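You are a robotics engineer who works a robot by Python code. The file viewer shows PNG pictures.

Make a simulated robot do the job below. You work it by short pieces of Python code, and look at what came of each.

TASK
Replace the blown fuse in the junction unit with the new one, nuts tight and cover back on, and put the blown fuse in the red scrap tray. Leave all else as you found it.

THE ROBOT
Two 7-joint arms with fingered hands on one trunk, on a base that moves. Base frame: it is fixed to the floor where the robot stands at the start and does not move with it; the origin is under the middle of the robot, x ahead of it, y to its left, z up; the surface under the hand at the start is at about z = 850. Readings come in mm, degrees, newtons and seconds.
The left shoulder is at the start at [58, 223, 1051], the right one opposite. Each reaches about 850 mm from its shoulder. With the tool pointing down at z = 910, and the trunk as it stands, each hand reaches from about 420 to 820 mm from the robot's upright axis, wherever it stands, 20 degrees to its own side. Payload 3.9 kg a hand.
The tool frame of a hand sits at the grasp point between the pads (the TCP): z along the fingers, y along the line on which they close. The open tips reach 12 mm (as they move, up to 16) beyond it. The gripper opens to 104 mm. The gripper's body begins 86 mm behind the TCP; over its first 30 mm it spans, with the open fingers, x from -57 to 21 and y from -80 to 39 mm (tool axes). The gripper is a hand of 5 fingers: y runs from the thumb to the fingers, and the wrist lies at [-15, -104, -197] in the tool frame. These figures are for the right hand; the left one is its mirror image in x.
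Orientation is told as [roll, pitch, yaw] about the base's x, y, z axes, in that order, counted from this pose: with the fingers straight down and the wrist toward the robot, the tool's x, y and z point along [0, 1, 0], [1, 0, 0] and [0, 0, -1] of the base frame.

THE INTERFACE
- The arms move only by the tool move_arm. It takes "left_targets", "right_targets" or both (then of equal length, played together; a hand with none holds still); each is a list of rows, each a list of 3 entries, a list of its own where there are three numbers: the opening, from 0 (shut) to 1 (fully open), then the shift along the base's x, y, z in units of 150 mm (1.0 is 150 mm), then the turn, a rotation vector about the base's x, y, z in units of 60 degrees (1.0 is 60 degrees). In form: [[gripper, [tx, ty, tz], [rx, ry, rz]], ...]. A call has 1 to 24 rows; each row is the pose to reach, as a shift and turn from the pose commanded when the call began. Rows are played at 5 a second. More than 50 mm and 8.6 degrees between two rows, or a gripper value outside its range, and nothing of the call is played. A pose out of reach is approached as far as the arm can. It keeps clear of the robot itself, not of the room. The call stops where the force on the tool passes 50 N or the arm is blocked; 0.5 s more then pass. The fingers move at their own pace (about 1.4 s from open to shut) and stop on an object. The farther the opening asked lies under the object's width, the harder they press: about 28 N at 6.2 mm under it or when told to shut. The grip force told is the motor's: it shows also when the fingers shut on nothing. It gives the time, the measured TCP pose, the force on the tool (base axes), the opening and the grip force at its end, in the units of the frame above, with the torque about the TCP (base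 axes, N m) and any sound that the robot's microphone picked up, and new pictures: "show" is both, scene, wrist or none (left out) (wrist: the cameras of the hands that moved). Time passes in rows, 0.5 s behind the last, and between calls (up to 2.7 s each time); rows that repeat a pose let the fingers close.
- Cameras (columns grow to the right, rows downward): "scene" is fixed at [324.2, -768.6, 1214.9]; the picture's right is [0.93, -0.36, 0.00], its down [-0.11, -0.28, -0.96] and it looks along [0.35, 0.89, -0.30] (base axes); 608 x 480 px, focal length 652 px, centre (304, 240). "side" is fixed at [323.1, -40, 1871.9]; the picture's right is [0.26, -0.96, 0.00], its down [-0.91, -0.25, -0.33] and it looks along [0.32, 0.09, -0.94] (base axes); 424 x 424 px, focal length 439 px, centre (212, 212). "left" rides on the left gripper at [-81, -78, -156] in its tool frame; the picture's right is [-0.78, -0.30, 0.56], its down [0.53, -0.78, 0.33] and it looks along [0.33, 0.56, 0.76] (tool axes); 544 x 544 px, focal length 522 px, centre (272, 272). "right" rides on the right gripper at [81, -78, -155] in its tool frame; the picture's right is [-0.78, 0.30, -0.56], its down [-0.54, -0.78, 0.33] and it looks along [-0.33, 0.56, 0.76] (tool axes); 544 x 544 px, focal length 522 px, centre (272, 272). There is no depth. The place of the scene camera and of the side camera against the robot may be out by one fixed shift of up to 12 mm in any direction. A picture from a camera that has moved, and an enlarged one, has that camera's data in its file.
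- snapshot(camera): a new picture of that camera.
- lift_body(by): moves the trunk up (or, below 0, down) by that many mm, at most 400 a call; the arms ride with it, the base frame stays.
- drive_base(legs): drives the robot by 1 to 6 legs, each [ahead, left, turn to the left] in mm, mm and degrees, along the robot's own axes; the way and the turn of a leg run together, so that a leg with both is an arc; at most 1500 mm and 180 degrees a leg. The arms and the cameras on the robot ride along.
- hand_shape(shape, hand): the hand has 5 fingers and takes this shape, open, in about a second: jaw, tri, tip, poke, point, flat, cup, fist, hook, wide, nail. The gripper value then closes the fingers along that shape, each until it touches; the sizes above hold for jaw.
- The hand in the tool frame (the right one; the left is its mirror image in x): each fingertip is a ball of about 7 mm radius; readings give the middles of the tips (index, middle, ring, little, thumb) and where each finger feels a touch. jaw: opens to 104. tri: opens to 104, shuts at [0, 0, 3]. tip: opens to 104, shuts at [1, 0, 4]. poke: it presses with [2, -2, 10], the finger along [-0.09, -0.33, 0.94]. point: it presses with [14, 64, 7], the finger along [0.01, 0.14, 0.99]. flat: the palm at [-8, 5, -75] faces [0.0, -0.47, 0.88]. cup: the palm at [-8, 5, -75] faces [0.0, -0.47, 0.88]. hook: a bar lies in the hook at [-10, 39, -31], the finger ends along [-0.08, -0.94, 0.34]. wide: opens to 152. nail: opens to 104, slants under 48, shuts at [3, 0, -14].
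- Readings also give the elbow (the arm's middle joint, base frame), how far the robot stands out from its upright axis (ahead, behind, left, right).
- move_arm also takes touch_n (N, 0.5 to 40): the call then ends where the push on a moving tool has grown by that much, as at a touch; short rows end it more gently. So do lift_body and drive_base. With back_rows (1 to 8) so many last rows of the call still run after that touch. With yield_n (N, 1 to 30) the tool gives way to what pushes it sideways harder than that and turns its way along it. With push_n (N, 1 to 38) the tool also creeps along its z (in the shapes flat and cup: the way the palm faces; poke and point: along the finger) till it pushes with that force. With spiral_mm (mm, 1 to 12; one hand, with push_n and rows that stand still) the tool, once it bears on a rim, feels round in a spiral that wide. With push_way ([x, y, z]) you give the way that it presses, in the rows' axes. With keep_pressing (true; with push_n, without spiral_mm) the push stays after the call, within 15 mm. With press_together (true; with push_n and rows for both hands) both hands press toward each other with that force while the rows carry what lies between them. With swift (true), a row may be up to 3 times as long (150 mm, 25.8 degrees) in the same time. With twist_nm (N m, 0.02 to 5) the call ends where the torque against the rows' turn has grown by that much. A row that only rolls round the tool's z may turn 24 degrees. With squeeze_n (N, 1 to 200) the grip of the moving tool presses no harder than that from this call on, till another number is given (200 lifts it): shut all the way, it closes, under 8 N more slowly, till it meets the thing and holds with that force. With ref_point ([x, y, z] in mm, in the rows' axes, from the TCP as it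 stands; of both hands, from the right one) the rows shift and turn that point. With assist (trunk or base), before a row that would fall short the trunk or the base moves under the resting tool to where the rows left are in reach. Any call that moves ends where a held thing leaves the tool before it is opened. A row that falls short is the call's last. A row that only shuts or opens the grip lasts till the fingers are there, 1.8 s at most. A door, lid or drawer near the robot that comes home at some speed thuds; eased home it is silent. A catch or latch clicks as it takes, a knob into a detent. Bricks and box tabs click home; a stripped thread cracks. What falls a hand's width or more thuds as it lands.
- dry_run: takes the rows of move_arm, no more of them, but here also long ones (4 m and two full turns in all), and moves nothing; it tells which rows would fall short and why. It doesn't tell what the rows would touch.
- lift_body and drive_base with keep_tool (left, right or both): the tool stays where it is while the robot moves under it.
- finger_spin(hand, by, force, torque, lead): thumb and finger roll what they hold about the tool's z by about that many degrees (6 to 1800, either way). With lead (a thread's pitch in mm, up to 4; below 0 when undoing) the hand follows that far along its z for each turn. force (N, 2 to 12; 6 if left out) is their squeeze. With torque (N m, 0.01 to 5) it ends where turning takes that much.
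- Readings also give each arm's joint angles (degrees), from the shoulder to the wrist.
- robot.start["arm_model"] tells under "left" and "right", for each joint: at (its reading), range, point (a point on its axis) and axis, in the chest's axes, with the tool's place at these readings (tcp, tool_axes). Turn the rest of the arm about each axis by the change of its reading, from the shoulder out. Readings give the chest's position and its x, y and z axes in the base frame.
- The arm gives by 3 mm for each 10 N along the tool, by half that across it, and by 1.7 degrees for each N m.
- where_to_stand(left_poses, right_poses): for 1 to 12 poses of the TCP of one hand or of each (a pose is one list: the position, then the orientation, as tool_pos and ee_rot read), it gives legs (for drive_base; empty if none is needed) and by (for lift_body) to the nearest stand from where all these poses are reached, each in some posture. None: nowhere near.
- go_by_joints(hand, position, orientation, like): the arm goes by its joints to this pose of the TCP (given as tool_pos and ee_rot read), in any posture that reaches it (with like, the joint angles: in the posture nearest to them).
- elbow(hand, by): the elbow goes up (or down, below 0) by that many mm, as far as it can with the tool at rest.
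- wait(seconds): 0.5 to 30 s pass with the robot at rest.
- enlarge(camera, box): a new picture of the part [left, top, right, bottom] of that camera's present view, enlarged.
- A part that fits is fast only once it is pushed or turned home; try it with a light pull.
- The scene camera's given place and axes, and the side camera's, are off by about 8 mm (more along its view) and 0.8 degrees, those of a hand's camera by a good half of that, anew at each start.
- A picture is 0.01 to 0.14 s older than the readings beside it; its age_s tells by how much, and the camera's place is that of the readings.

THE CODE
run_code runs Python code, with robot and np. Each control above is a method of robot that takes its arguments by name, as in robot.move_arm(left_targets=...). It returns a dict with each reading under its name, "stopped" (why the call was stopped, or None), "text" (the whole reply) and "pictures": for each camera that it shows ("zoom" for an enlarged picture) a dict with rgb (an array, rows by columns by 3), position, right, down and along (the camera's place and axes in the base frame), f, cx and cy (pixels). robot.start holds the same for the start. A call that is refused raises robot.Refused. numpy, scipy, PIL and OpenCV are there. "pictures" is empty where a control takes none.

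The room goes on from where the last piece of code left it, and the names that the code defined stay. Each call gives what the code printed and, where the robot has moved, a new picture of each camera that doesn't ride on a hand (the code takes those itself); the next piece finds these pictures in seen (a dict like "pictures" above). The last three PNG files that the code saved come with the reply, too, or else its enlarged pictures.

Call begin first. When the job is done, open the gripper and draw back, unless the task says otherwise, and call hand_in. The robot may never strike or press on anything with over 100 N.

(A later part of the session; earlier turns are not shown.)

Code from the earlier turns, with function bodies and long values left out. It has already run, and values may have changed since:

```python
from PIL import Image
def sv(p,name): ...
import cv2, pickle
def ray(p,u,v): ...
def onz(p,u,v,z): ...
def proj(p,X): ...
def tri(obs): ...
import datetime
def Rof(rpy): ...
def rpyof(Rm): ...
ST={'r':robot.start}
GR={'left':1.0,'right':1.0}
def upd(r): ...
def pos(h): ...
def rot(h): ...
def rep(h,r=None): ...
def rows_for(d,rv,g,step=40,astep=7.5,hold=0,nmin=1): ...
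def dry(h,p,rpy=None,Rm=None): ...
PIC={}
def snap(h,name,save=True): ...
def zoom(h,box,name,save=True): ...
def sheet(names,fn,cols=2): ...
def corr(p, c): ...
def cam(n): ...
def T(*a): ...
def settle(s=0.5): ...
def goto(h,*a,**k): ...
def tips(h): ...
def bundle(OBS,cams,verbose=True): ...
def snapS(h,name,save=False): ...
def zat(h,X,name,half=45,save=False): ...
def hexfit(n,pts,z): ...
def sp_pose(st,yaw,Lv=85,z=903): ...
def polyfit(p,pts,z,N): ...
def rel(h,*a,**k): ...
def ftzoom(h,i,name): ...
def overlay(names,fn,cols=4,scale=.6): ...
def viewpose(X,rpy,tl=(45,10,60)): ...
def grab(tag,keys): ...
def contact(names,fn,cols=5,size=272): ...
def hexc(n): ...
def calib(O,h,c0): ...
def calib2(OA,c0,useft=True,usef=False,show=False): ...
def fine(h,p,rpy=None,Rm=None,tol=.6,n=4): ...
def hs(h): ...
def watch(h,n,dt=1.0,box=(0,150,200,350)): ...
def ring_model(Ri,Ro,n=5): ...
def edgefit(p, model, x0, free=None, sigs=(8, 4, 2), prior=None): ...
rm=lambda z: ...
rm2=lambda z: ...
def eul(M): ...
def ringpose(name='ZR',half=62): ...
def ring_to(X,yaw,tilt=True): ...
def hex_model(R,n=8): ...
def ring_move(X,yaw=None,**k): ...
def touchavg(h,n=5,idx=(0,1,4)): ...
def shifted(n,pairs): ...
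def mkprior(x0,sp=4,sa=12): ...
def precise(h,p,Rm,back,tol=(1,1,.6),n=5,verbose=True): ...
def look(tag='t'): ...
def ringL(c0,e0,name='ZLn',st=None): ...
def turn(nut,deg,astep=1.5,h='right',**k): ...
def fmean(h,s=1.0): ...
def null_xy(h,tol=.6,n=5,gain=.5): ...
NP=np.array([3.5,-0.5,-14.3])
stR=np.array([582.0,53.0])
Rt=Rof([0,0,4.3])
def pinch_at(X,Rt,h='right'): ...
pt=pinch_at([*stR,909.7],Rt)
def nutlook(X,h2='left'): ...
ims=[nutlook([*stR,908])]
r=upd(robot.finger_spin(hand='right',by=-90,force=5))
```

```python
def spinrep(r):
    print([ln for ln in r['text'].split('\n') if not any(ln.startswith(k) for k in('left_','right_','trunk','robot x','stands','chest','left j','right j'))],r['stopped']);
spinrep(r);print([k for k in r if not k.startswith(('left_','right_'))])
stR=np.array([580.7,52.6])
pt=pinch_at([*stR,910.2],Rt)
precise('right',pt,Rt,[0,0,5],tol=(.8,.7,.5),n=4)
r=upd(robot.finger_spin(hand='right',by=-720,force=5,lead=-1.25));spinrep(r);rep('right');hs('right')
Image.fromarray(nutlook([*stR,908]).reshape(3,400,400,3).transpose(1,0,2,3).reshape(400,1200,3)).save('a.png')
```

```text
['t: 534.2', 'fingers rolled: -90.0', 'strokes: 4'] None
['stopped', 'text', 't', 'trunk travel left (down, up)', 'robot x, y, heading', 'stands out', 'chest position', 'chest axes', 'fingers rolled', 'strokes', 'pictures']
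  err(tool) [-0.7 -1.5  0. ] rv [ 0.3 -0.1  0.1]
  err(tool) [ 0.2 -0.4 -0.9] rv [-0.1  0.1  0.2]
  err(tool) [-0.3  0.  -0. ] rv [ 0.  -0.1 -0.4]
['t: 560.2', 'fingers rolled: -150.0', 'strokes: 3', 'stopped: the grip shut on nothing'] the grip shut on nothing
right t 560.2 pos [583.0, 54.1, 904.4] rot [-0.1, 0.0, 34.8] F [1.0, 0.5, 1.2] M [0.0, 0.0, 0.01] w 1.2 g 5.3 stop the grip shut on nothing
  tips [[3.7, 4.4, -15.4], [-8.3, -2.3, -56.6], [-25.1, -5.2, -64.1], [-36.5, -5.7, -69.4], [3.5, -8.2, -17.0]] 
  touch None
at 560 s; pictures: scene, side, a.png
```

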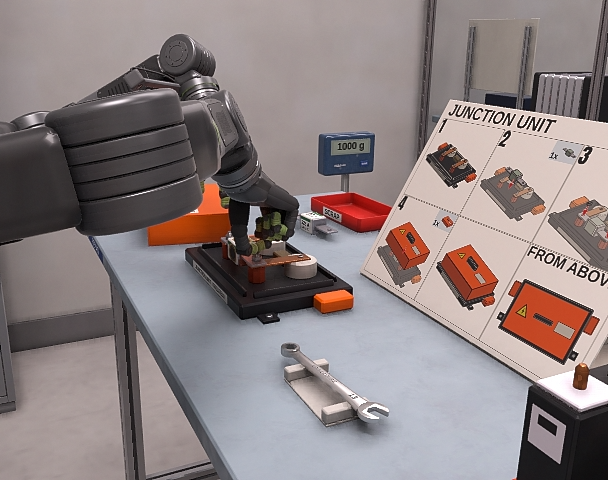

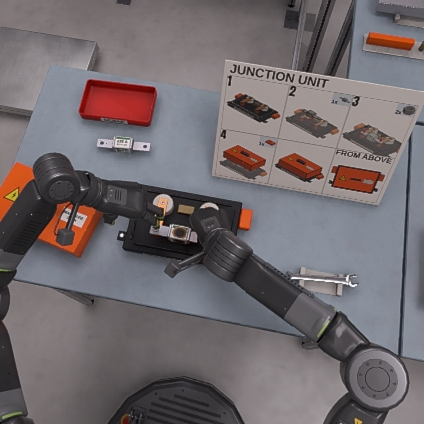

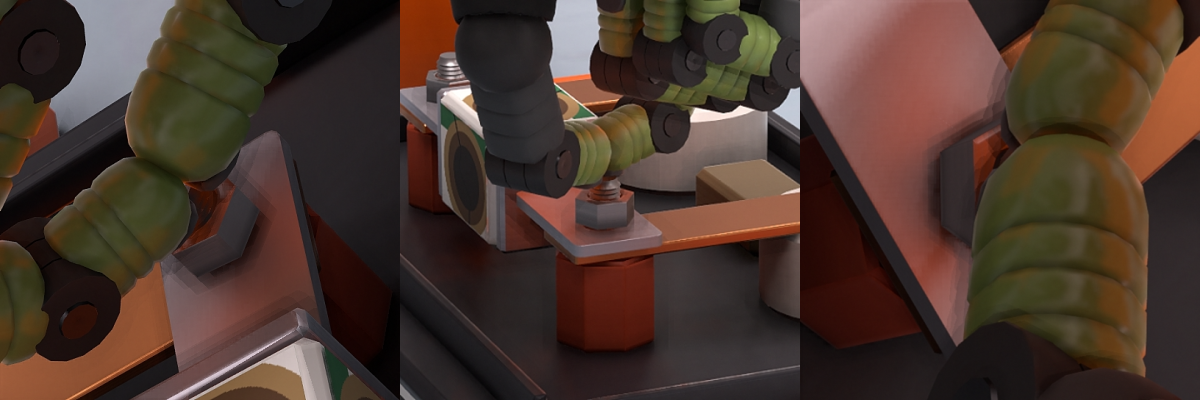

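```python
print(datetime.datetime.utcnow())
rel('right',[0,0,4],quiet=True)
rel('right',g=22/104,hold=1,quiet=True,squeeze_n=200)
goto('right',pinch_at([*stR,920],Rt),Rm=Rt,quiet=True)
pt=pinch_at([*stR,910.0],Rt)
goto('right',pt,Rm=Rt,step=2,touch_n=2.5,hold=1)
precise('right',pt,Rt,[0,0,5],tol=(.8,.7,.5),n=4)
ims=[nutlook([*stR,908])]
for i in range(3):
    r=upd(robot.finger_spin(hand='right',by=-360,force=5));spinrep(r);rep('right');hs('right')
    ims.append(nutlook([*stR,908]))
    if r['stopped']:break
Image.fromarray(np.hstack(ims)).save('a.png');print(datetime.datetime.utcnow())
```

```text
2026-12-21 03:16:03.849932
right t 565.3 pos [582.7, 50.5, 895.2] rot [-0.1, 0.2, 4.2] F [0.0, -0.6, -0.8] M [0.03, 0.03, -0.01] w 22.6 g 0.1 stop None
  err(tool) [-1.4 -1.3 -0.4] rv [ 0.1 -0.2  0.2]
  err(tool) [ 0.6  1.1 -0.4] rv [-0.3 -0.  -0.5]
  err(tool) [ 0.2 -0.1 -0. ] rv [0.1 0.4 0.1]
['t: 594.2', 'fingers rolled: -361.0', 'strokes: 11'] None
right t 594.2 pos [580.0, 48.2, 895.0] rot [-0.1, -0.2, 4.2] F [0.9, -0.5, 0.4] M [-0.04, 0.02, -0.02] w 21.4 g 0.0 stop None
  tips [[2.9, 19.0, -15.6], [-9.4, -1.6, -46.0], [-24.9, -6.6, -53.5], [-36.3, -7.4, -60.8], [1.7, -15.9, -16.3]] 
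  touch None
['t: 619.1', 'fingers rolled: -360.0', 'strokes: 11'] None
right t 619.1 pos [580.2, 48.4, 895.1] rot [-0.1, -0.2, 4.2] F [-0.2, -0.3, -0.1] M [0.01, -0.01, -0.05] w 18.3 g 0.1 stop None
  tips [[3.2, 17.4, -14.1], [-8.2, -3.3, -49.2], [-24.8, -6.5, -57.8], [-35.6, -6.8, -64.2], [2.4, -14.9, -16.0]] 
  touch None
['t: 642.0', 'fingers rolled: -358.0', 'strokes: 10'] None
right t 642.0 pos [580.3, 48.4, 895.0] rot [-0.1, -0.2, 4.2] F [0.0, 0.8, -0.4] M [0.02, 0.03, 0.03] w 17.5 g 0.1 stop None
  tips [[3.6, 17.1, -12.7], [-8.2, -3.3, -49.2], [-24.5, -5.6, -57.2], [-36.5, -7.0, -63.3], [1.8, -14.9, -16.6]] 
  touch None
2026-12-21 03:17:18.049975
at 642 s; pictures: scene, side, a.png
```

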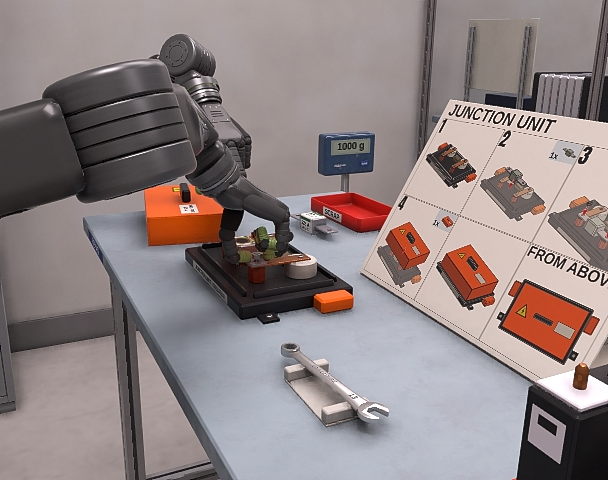

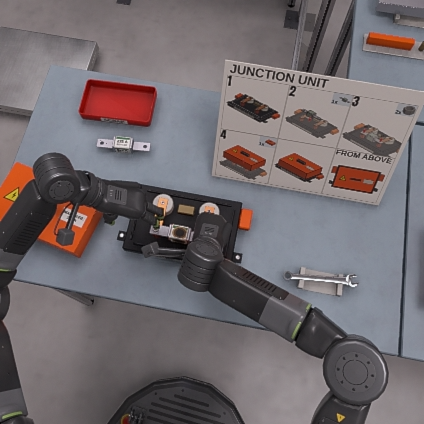

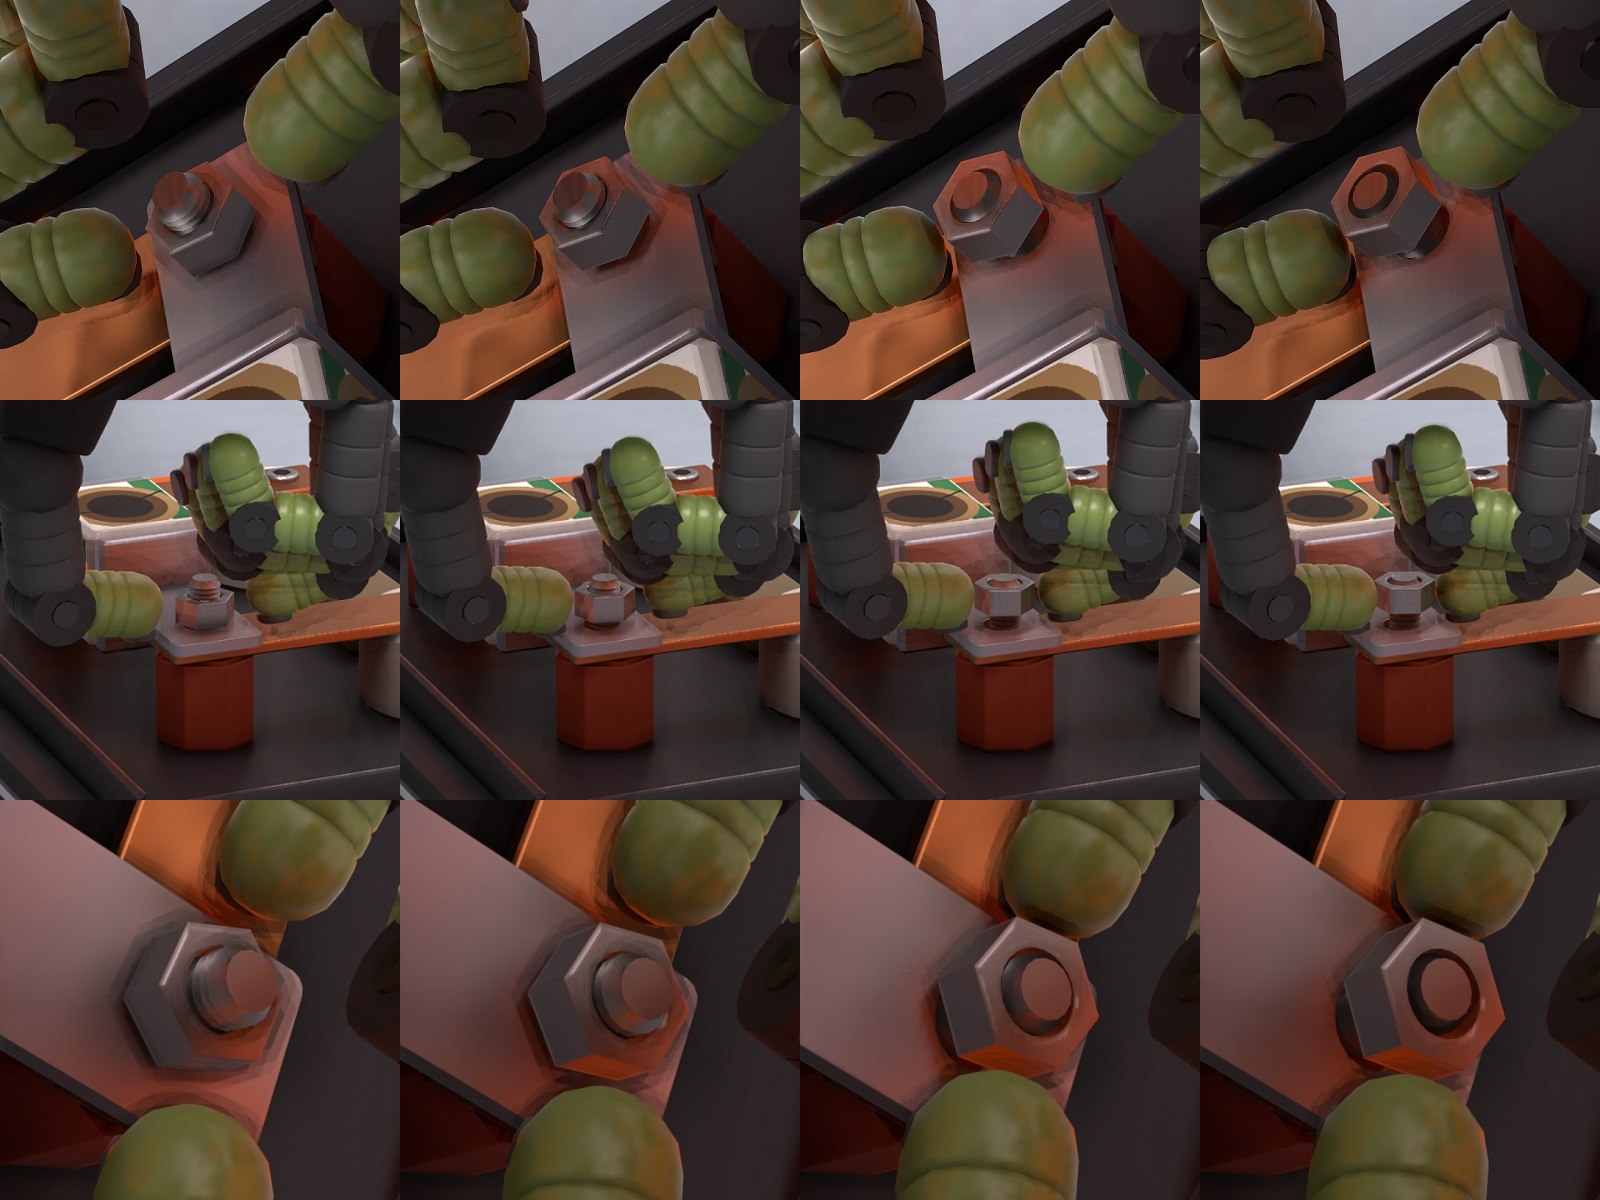

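```python
pt=pinch_at([*stR,911.0],Rt)
precise('right',pt,Rt,[0,0,3],tol=(.8,.8,.5),n=3)
r=upd(robot.finger_spin(hand='right',by=-360,force=5));spinrep(r);rep('right');hs('right')
ims=[nutlook([*stR,908])]
rel('right',g=0.0,hold=2,squeeze_n=6);hs('right');ims.append(nutlook([*stR,908]))
r=rel('right',[0,0,3],step=.75,touch_n=1.8,hold=2);hs('right');print(fmean('right'));ims.append(nutlook([*stR,908]))
Image.fromarray(np.hstack(ims)).save('a.png')
```

```text
err(tool) [ 0.7  1.2 -1.5] rv [0.1 0.2 0.1]
  err(tool) [ 0.7 -1.6 -0.1] rv [0.1 0.2 0.1]
  err(tool) [-1.   1.3  1. ] rv [-0.1 -0.3  0.2]
['t: 669.1', 'fingers rolled: -360.0', 'strokes: 10'] None
right t 669.1 pos [579.8, 50.5, 897.5] rot [0.1, 0.3, 4.1] F [0.2, 0.1, 0.7] M [-0.01, -0.01, 0.03] w 17.4 g 0.1 stop None
  tips [[3.9, 17.6, -13.3], [-8.7, -3.1, -48.6], [-25.6, -5.3, -57.4], [-36.4, -8.0, -63.5], [2.4, -15.6, -16.0]] 
  touch None
right t 671.1 pos [581.1, 50.4, 896.6] rot [0.1, 0.3, 4.1] F [3.1, 0.3, -0.4] M [-0.01, 0.03, -0.02] w 9.4 g 6.2 stop None
  tips [[2.9, 12.1, -14.0], [-9.1, -2.9, -57.5], [-25.3, -7.6, -64.3], [-36.9, -6.3, -70.7], [3.2, -12.0, -15.3]] 
  touch [[3.1, 7.7, -14.2], None, None, None, [2.5, -6.5, -15.1]]
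right t 672.6 pos [580.7, 49.4, 900.3] rot [0.1, 0.3, 4.2] F [2.9, 0.6, 0.8] M [-0.02, -0.02, -0.03] w 9.4 g 5.8 stop stopped in row 5 (right hand): the force on the tool changed by as much as was asked; the commanded pose now lies on the row's line, as far along as the tool got
  tips [[3.8, 10.5, -13.4], [-8.5, -2.1, -59.0], [-25.1, -5.3, -64.4], [-37.3, -4.9, -69.9], [3.2, -12.0, -15.3]] 
  touch [[2.4, 7.7, -13.0], None, None, None, [3.5, -5.5, -15.9]]
[2.8 0.9 0.7]
at 674 s; pictures: scene, side, a.png
```

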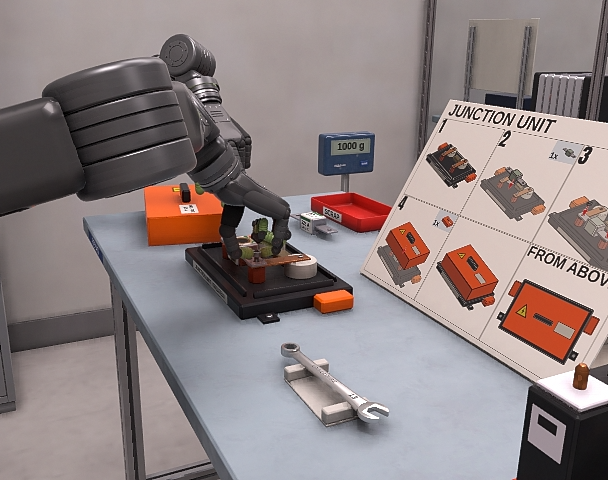

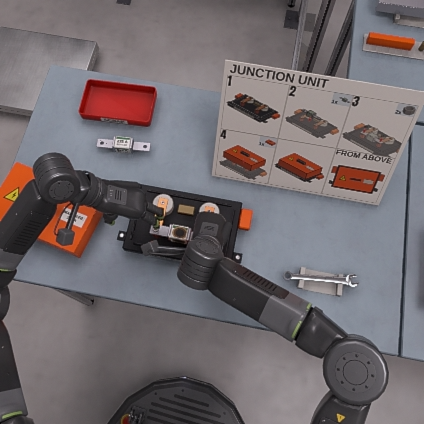

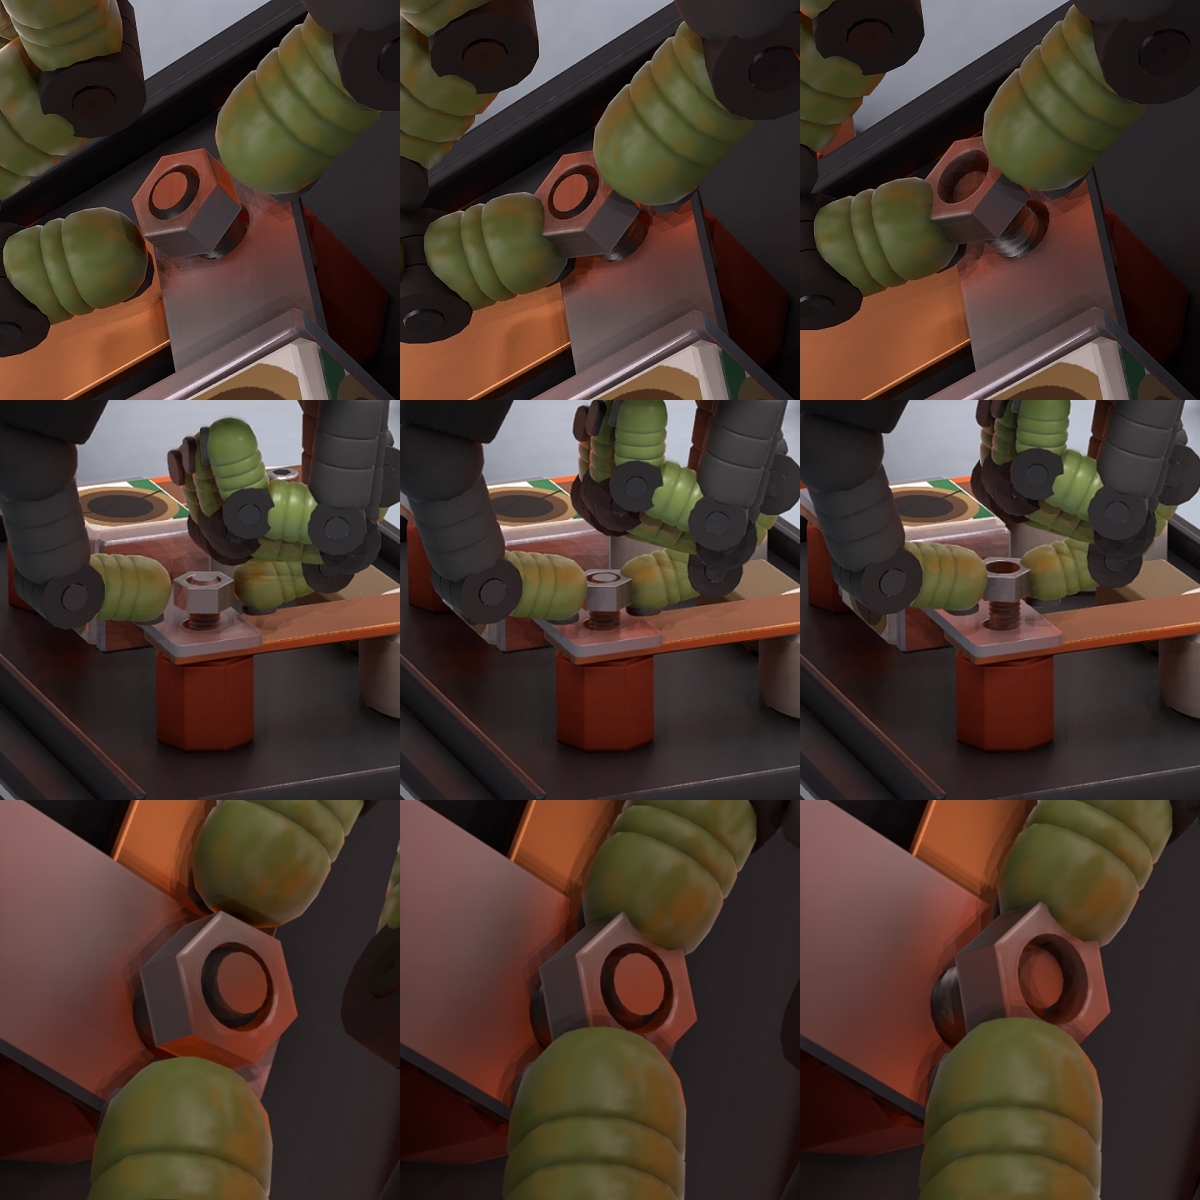

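```python
rel('right',[1,0,6],step=1.5,hold=1);hs('right')
rel('right',[0,0,22],step=6,hold=1);hs('right')
zat('right',tips('right')[[0,4]].mean(0),'NH',40)
goto('right',pinch_at([478,10,940],Rt),Rm=Rt,step=20)
goto('right',pinch_at([478,10,875],Rt),Rm=Rt,step=15,hold=1)
r=rel('right',[0,0,-20],step=1.5,touch_n=2,hold=1);hs('right');print(tips('right')[[0,4]])
zat('right',tips('right')[[0,4]].mean(0),'NH2',40);zat('scene',[478,10,860],'ZSn',35)
Image.fromarray(np.hstack([PIC['NH']['rgb'],PIC['NH2']['rgb'],cv2.resize(PIC['ZSn']['rgb'][:,64:544],(544,544))])).save('a.png')
```

```text
right t 675.1 pos [581.4, 49.9, 904.8] rot [0.1, 0.3, 4.2] F [0.2, 0.2, 0.7] M [-0.01, 0.0, 0.01] w 8.9 g 6.2 stop None
  tips [[2.9, 10.6, -13.9], [-8.5, -2.1, -59.0], [-25.1, -5.3, -64.4], [-37.3, -4.9, -69.9], [3.2, -13.2, -16.3]] 
  touch [[3.1, 7.0, -14.2], None, None, None, [3.2, -7.1, -15.1]]
right t 676.3 pos [580.7, 49.5, 927.6] rot [0.1, 0.3, 4.1] F [0.4, 0.0, -0.6] M [-0.01, 0.01, -0.02] w 8.9 g 6.4 stop None
  tips [[2.9, 10.6, -13.9], [-8.5, -2.1, -59.0], [-25.1, -5.3, -64.4], [-37.3, -4.9, -69.9], [3.2, -13.2, -16.3]] 
  touch [[3.5, 5.1, -13.9], None, None, None, [3.1, -7.2, -15.0]]
right t 678.4 pos [479.3, 6.0, 925.1] rot [0.1, -0.1, 4.2] F [-0.7, -0.3, -0.2] M [0.03, -0.04, 0.01] w 8.2 g 6.3 stop None
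right t 680.6 pos [478.8, 7.3, 860.3] rot [0.0, 0.0, 4.2] F [1.1, 0.3, -0.1] M [0.02, -0.01, 0.01] w 8.3 g 6.2 stop None
right t 684.1 pos [478.1, 7.6, 844.0] rot [0.2, 0.0, 4.0] F [0.0, 0.5, 1.2] M [-0.03, -0.01, 0.0] w 8.3 g 5.4 stop stopped in row 15 (right hand): the force on the tool changed by as much as was asked; the commanded pose now lies on the row's line, as far along as the tool got
  tips [[4.3, 10.1, -13.5], [-8.5, -2.1, -59.0], [-25.1, -5.3, -64.4], [-37.3, -4.9, -69.9], [2.5, -12.8, -15.1]] 
  touch [[4.0, 7.9, -12.8], None, None, None, [3.8, -7.7, -15.0]]
[[487.9  12.5 857.5]
 [465.2   9.1 859.1]]
at 684 s; pictures: scene, side, a.png
```

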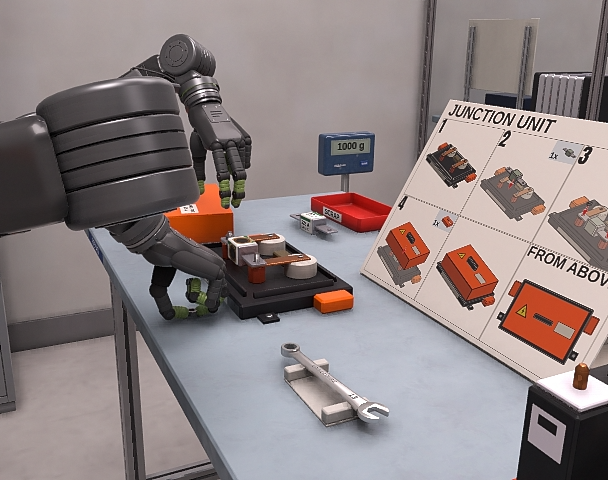

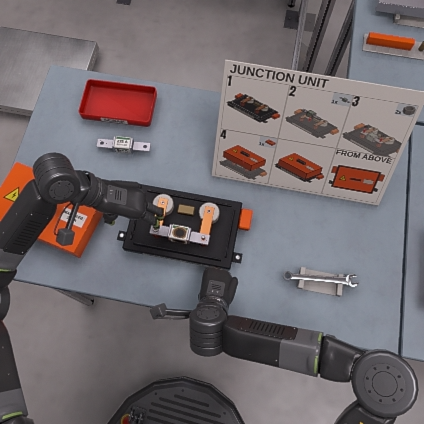

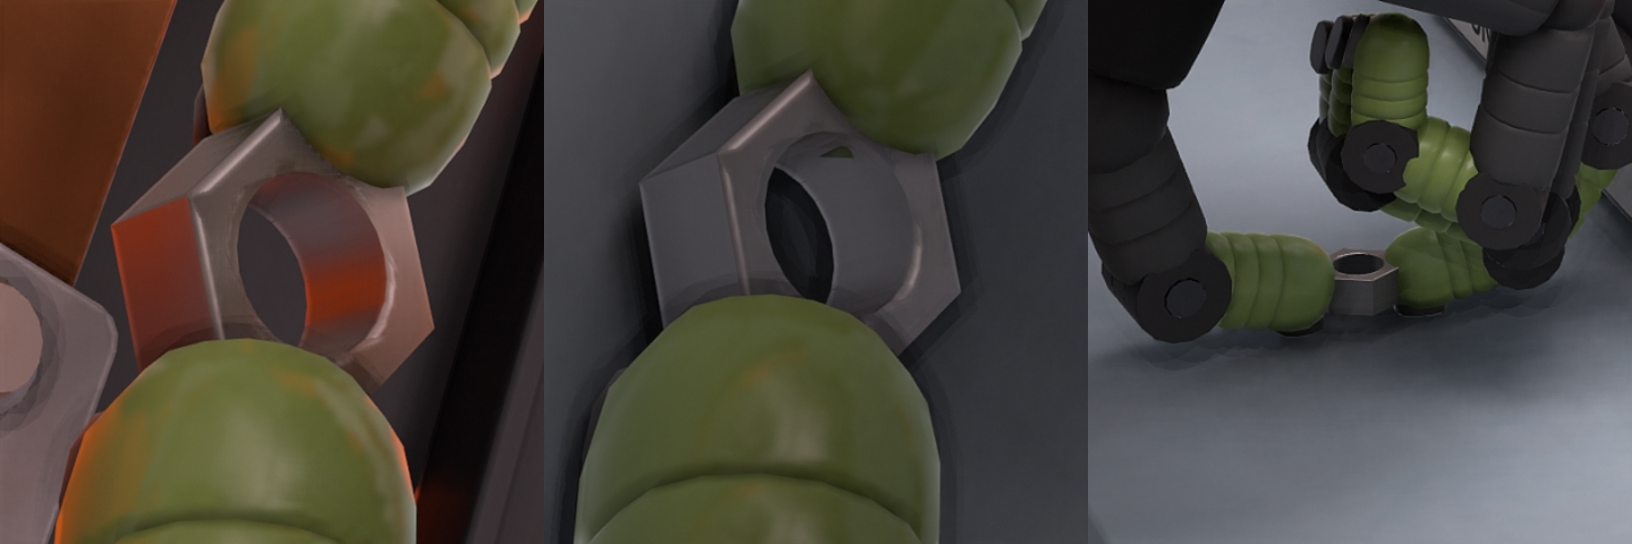

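```python
rel('right',g=14/104,hold=1,quiet=True)
rel('right',g=24/104,hold=1,quiet=True)
rel('right',[0,0,25],step=6,hold=1)
zat('right',[478,10,854],'NH2',50,True)
rel('right',[0,0,70],step=25)
goto('left',[545,330,975],[0,0,-75])
Rt=Rof([0,0,4.3]);stL=np.array([572.4,164.2])
dry('right',pinch_at([*stL,910],Rt),Rm=Rt)
goto('right',pinch_at([*stL,945],Rt),Rm=Rt,step=25)
goto('right',pinch_at([*stL,924],Rt),Rm=Rt,step=8,hold=1)
snapS('left','L12');snap('right','R39',False);sheet(['L12','R39'],'b.png')
Image.fromarray(nutlook([*stL,912]).reshape(3,400,400,3).transpose(1,0,2,3).reshape(400,1200,3)).save('a.png')
```

```text
right t 687.6 pos [479.5, 6.0, 869.6] rot [0.2, 0.0, 4.2] F [0.6, 0.2, 0.2] M [0.0, -0.01, -0.01] w 24.1 g 0.1 stop None
right t 688.6 pos [479.5, 6.1, 938.0] rot [0.1, 0.1, 4.0] F [0.1, 0.4, -0.4] M [-0.01, -0.02, 0.03] w 24.0 g 0.1 stop None
left t 690.4 pos [544.3, 330.3, 974.5] rot [-0.1, -0.1, -75.2] F [0.6, 0.3, 0.0] M [0.02, 0.0, 0.04] w 83.4 g 0.1 stop None
every row is in reach
right fingertips at the last pose, as now bent (base frame): [[592.0, 164.0, 910.0], [570.0, 151.0, 943.0], [568.0, 135.0, 951.0], [568.0, 124.0, 958.0], [554.0, 161.0, 911.0]]
right t 693.2 pos [573.0, 161.2, 932.0] rot [0.1, 0.1, 4.2] F [0.1, -0.3, 0.4] M [-0.01, 0.0, -0.05] w 24.0 g 0.1 stop None
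right t 695.4 pos [572.5, 158.1, 911.0] rot [0.1, 0.1, 4.2] F [-0.9, -1.0, 0.3] M [0.0, -0.03, 0.02] w 24.0 g 0.0 stop None
at 696 s; pictures: scene, side, NH2.png, b.png, a.png
```

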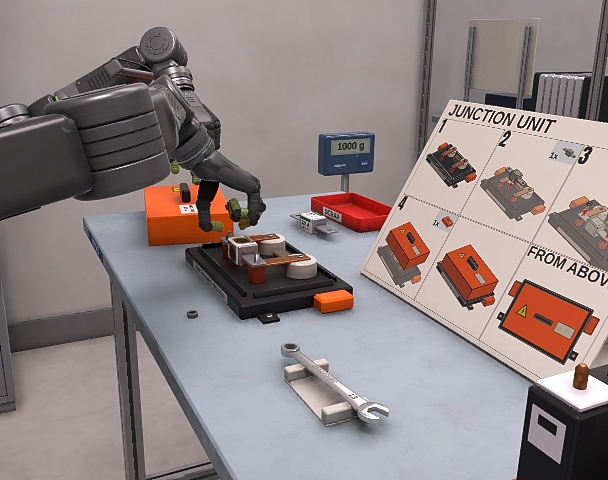

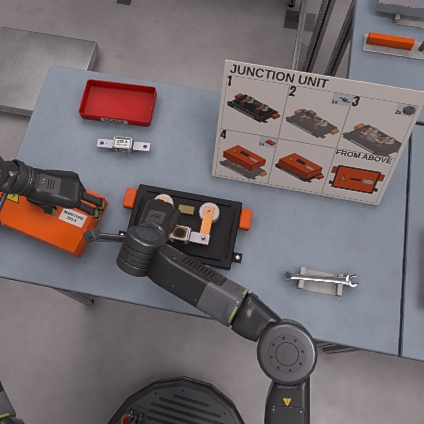

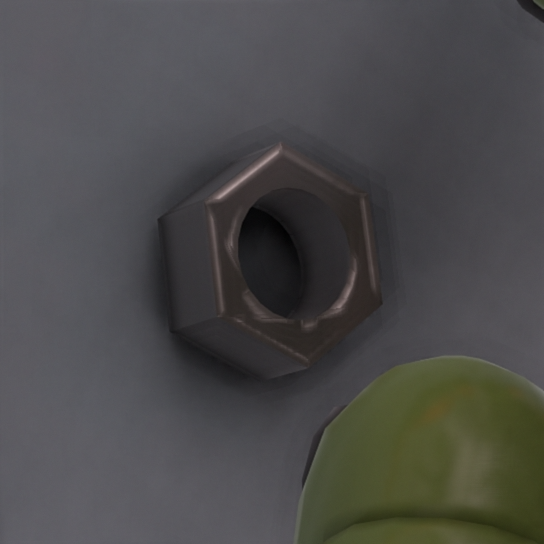

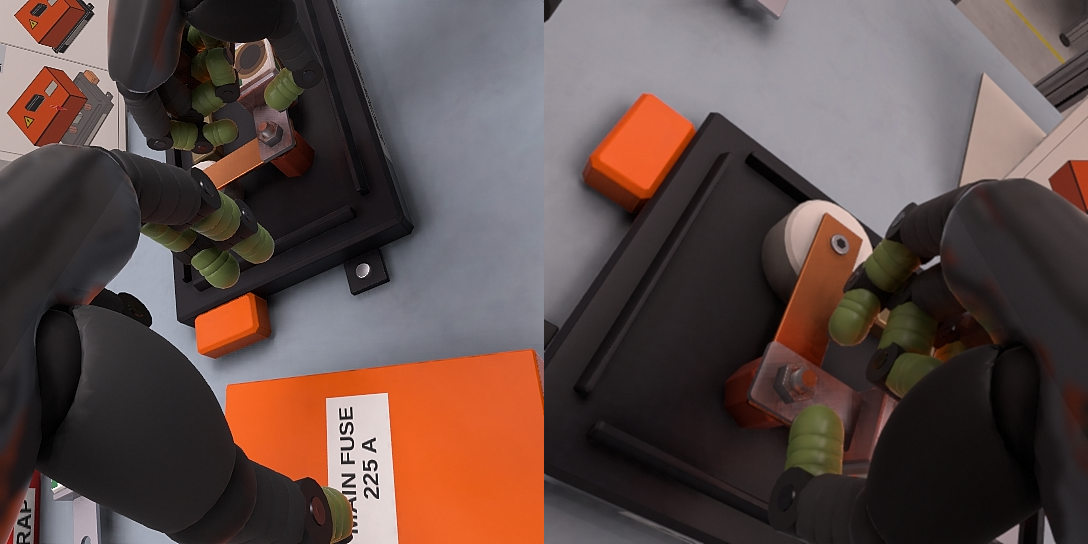

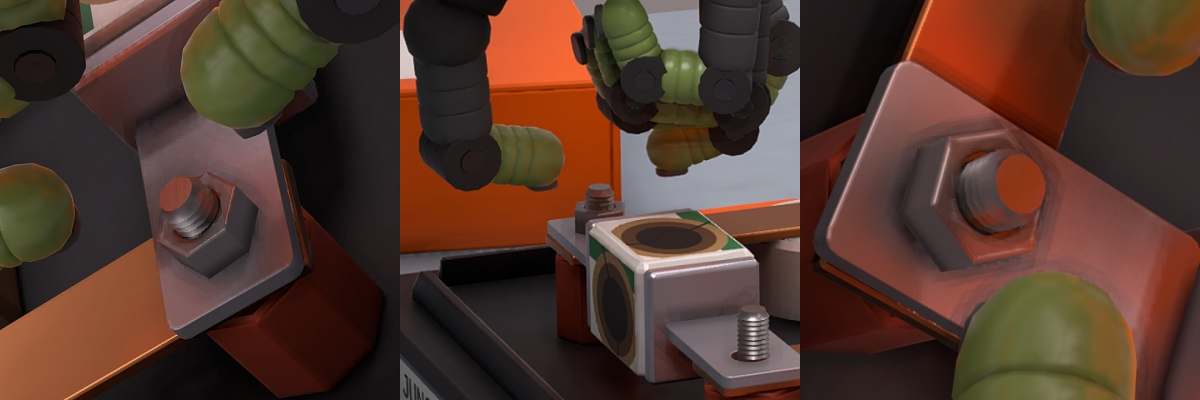

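```python
print(onz(cam('ZRn'),220*1.36,183*1.36,914),onz(cam('ZLn'),175*1.36,192*1.36,914));T(('ZRn',220*1.36,183*1.36),('ZLn',175*1.36,192*1.36))
stL=np.array([573.0,164.4])
pt=pinch_at([*stL,910.0],Rt)
goto('right',pt,Rm=Rt,step=2,touch_n=2.5,hold=1);hs('right')
if not ST['r']['stopped']: precise('right',pt,Rt,[0,0,5],tol=(.8,.7,.5),n=4)
hs('right')
Image.fromarray(nutlook([*stL,908]).reshape(3,400,400,3).transpose(1,0,2,3).reshape(400,1200,3)).save('a.png')
```

```text
[574.3 164.1 914. ] [575.5 162.  914. ]
[573.  165.7 917.4] [[2.8, -5.6], [3.6, -0.9]]
right t 698.6 pos [573.8, 161.5, 897.1] rot [0.0, -0.2, 4.2] F [-0.2, -0.7, -0.6] M [-0.02, 0.02, 0.0] w 24.0 g 0.1 stop None
  tips [[1.6, 19.0, -14.3], [-8.6, -4.6, -47.4], [-24.3, -6.8, -55.2], [-36.3, -8.0, -61.5], [2.1, -20.5, -15.0]] 
  touch None
  err(tool) [-0.5 -0.3  1.1] rv [-0.   0.2  0.1]
  err(tool) [ 0.9 -1.9 -0.7] rv [ 0.2  0.3 -0.4]
  err(tool) [ 0.5  0.3 -0.3] rv [ 0.  -0.3  0.1]
  tips [[1.6, 19.0, -14.3], [-8.6, -4.6, -47.4], [-24.3, -6.8, -55.2], [-36.3, -8.0, -61.5], [2.1, -20.5, -15.0]] 
  touch None
at 703 s; pictures: scene, side, a.png
```

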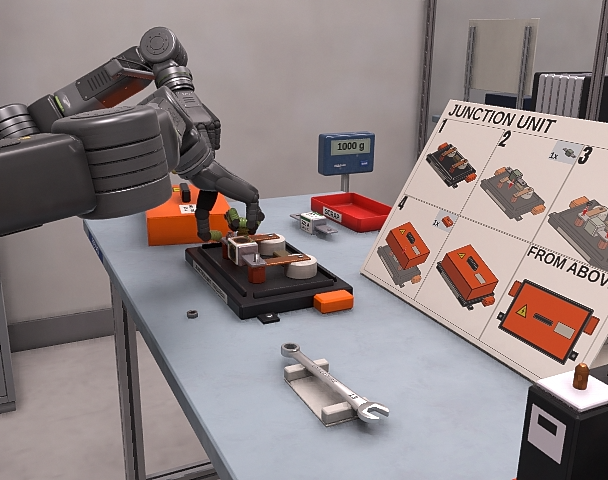

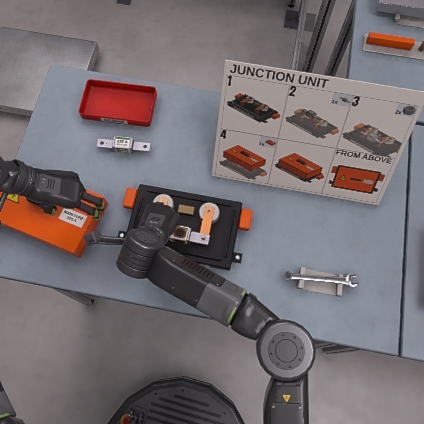

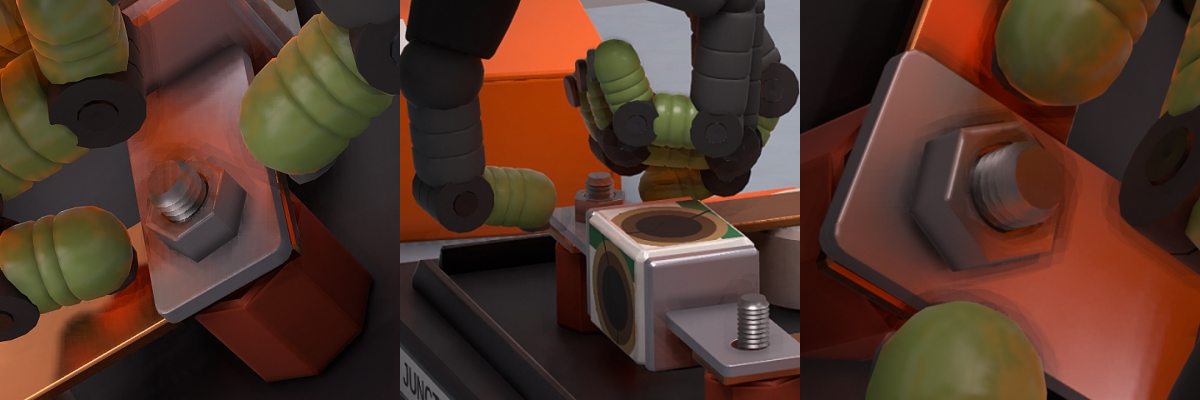

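```python
ims=[]
for i in range(3):
    r=upd(robot.finger_spin(hand='right',by=-360,force=5));spinrep(r);rep('right')
    ims.append(nutlook([*stL,908]))
    if r['stopped']:break
Image.fromarray(np.hstack(ims)).save('a.png')
```

```text
['t: 730.2', 'fingers rolled: -360.0', 'strokes: 12'] None
right t 730.2 pos [573.4, 160.4, 895.4] rot [0.0, 0.3, 4.2] F [0.2, -0.5, -0.6] M [-0.01, 0.0, 0.0] w 20.0 g 0.0 stop None
['t: 753.2', 'fingers rolled: -358.0', 'strokes: 10'] None
right t 753.2 pos [573.4, 160.4, 895.5] rot [0.0, 0.3, 4.2] F [-0.4, -0.3, 0.7] M [0.03, 0.0, -0.02] w 18.5 g 0.2 stop None
['t: 778.0', 'fingers rolled: -359.0', 'strokes: 11'] None
right t 778.0 pos [573.5, 160.3, 895.4] rot [0.0, 0.3, 4.2] F [-0.5, 1.1, 0.6] M [-0.01, 0.02, -0.02] w 19.7 g 0.1 stop None
at 778 s; pictures: scene, side, a.png
```

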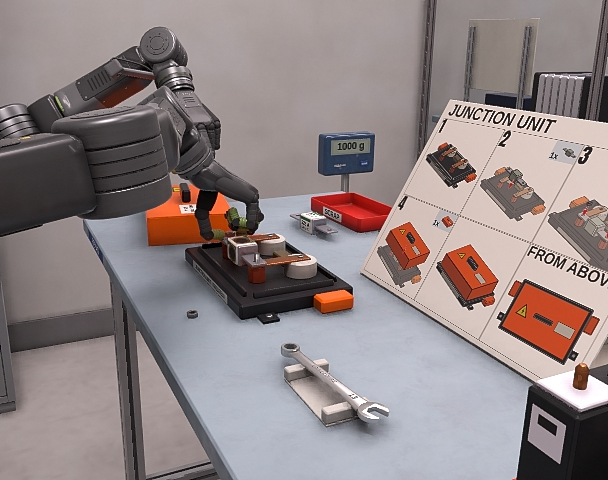

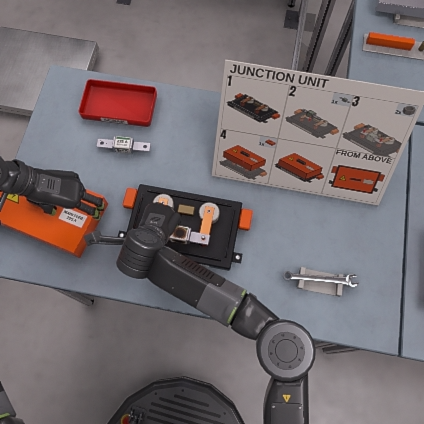

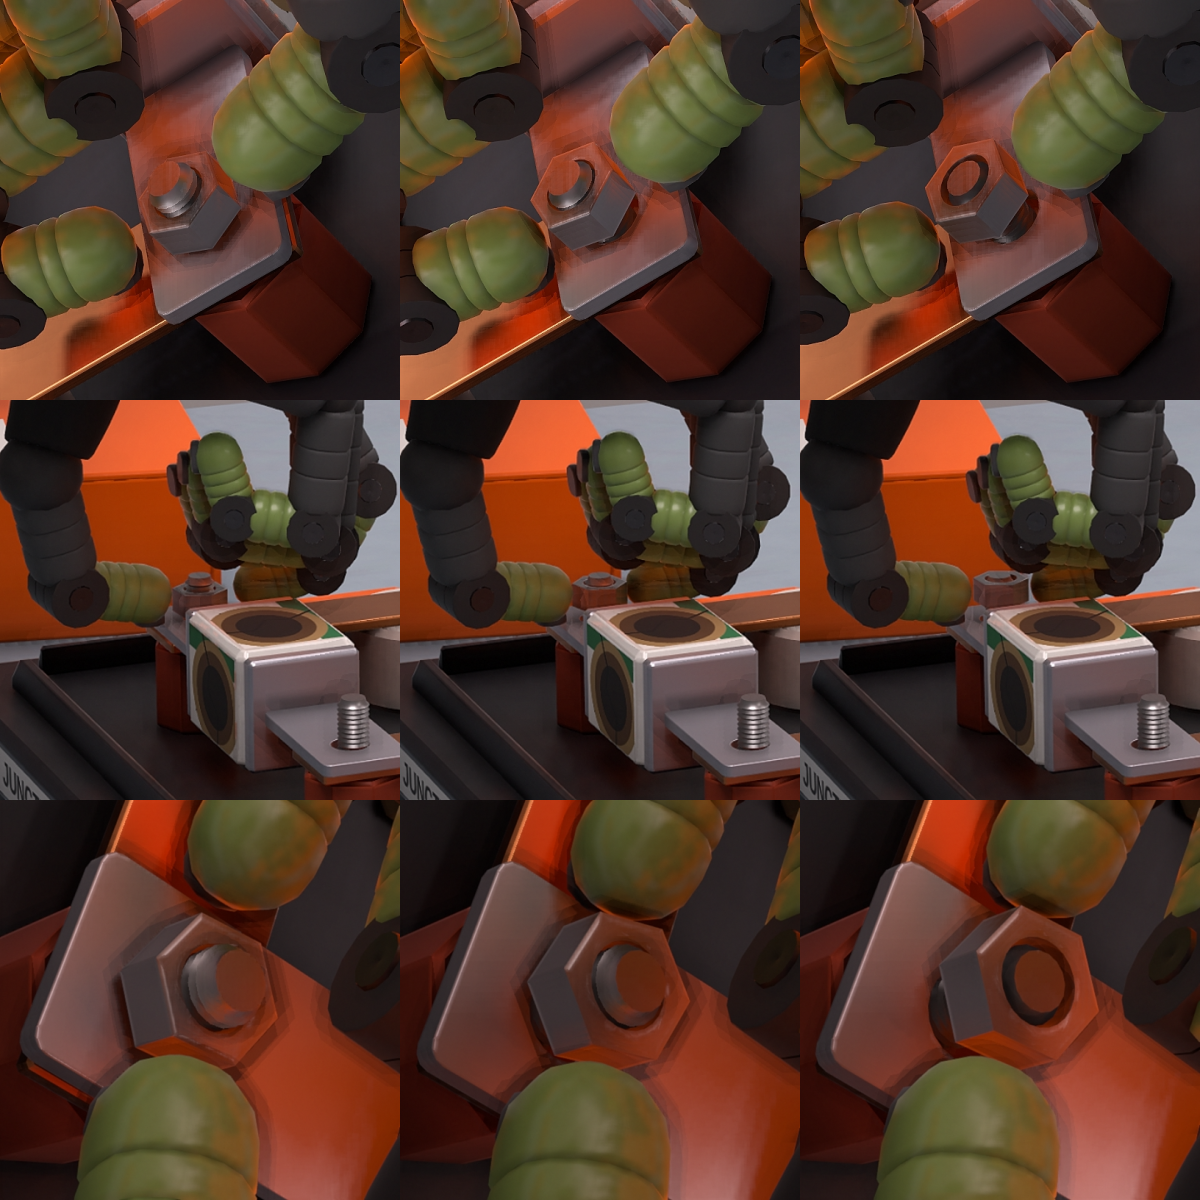

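```python
r=upd(robot.finger_spin(hand='right',by=-200,force=5));spinrep(r);rep('right')
ims=[nutlook([*stL,908])]
rel('right',[0,0,1.5],quiet=True)
rel('right',g=0.0,hold=2,squeeze_n=6);hs('right');f=fmean('right');print(f);ims.append(nutlook([*stL,908]))
GL=(pos('right'),f)
r=rel('right',[f[0]*.3,f[1]*.3,3.5],step=.75,touch_n=2.2,hold=2);hs('right');print(fmean('right'));ims.append(nutlook([*stL,908]))
Image.fromarray(np.hstack(ims)).save('a.png')
```

```text
['t: 793.3', 'fingers rolled: -198.0', 'strokes: 6'] None
right t 793.3 pos [573.4, 160.4, 895.5] rot [0.0, 0.3, 4.2] F [0.1, 0.4, -0.4] M [0.0, 0.02, -0.03] w 17.9 g 0.0 stop None
right t 795.8 pos [573.5, 160.1, 897.6] rot [0.0, 0.2, 4.2] F [2.0, -0.1, 0.6] M [0.02, 0.0, -0.03] w 8.8 g 5.6 stop None
  tips [[3.1, 10.8, -12.4], [-7.5, -3.4, -52.9], [-25.1, -7.3, -61.2], [-36.0, -8.0, -66.8], [1.6, -13.2, -15.9]] 
  touch [[2.0, 6.0, -13.3], None, None, None, [3.0, -6.7, -15.2]]
[ 2.3 -0.1  0.2]
right t 798.3 pos [572.3, 161.2, 901.2] rot [0.0, 0.3, 4.1] F [1.7, -0.4, -1.4] M [0.05, -0.01, -0.02] w 8.1 g 6.4 stop None
  tips [[3.1, 10.8, -12.4], [-7.6, -1.9, -58.8], [-25.3, -5.0, -65.1], [-36.8, -6.1, -70.2], [2.8, -13.0, -15.2]] 
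  touch [[2.7, 5.8, -12.1], None, None, None, [2.6, -7.0, -15.1]]
[ 1.3 -0.9 -0.8]
at 799 s; pictures: scene, side, a.png
```

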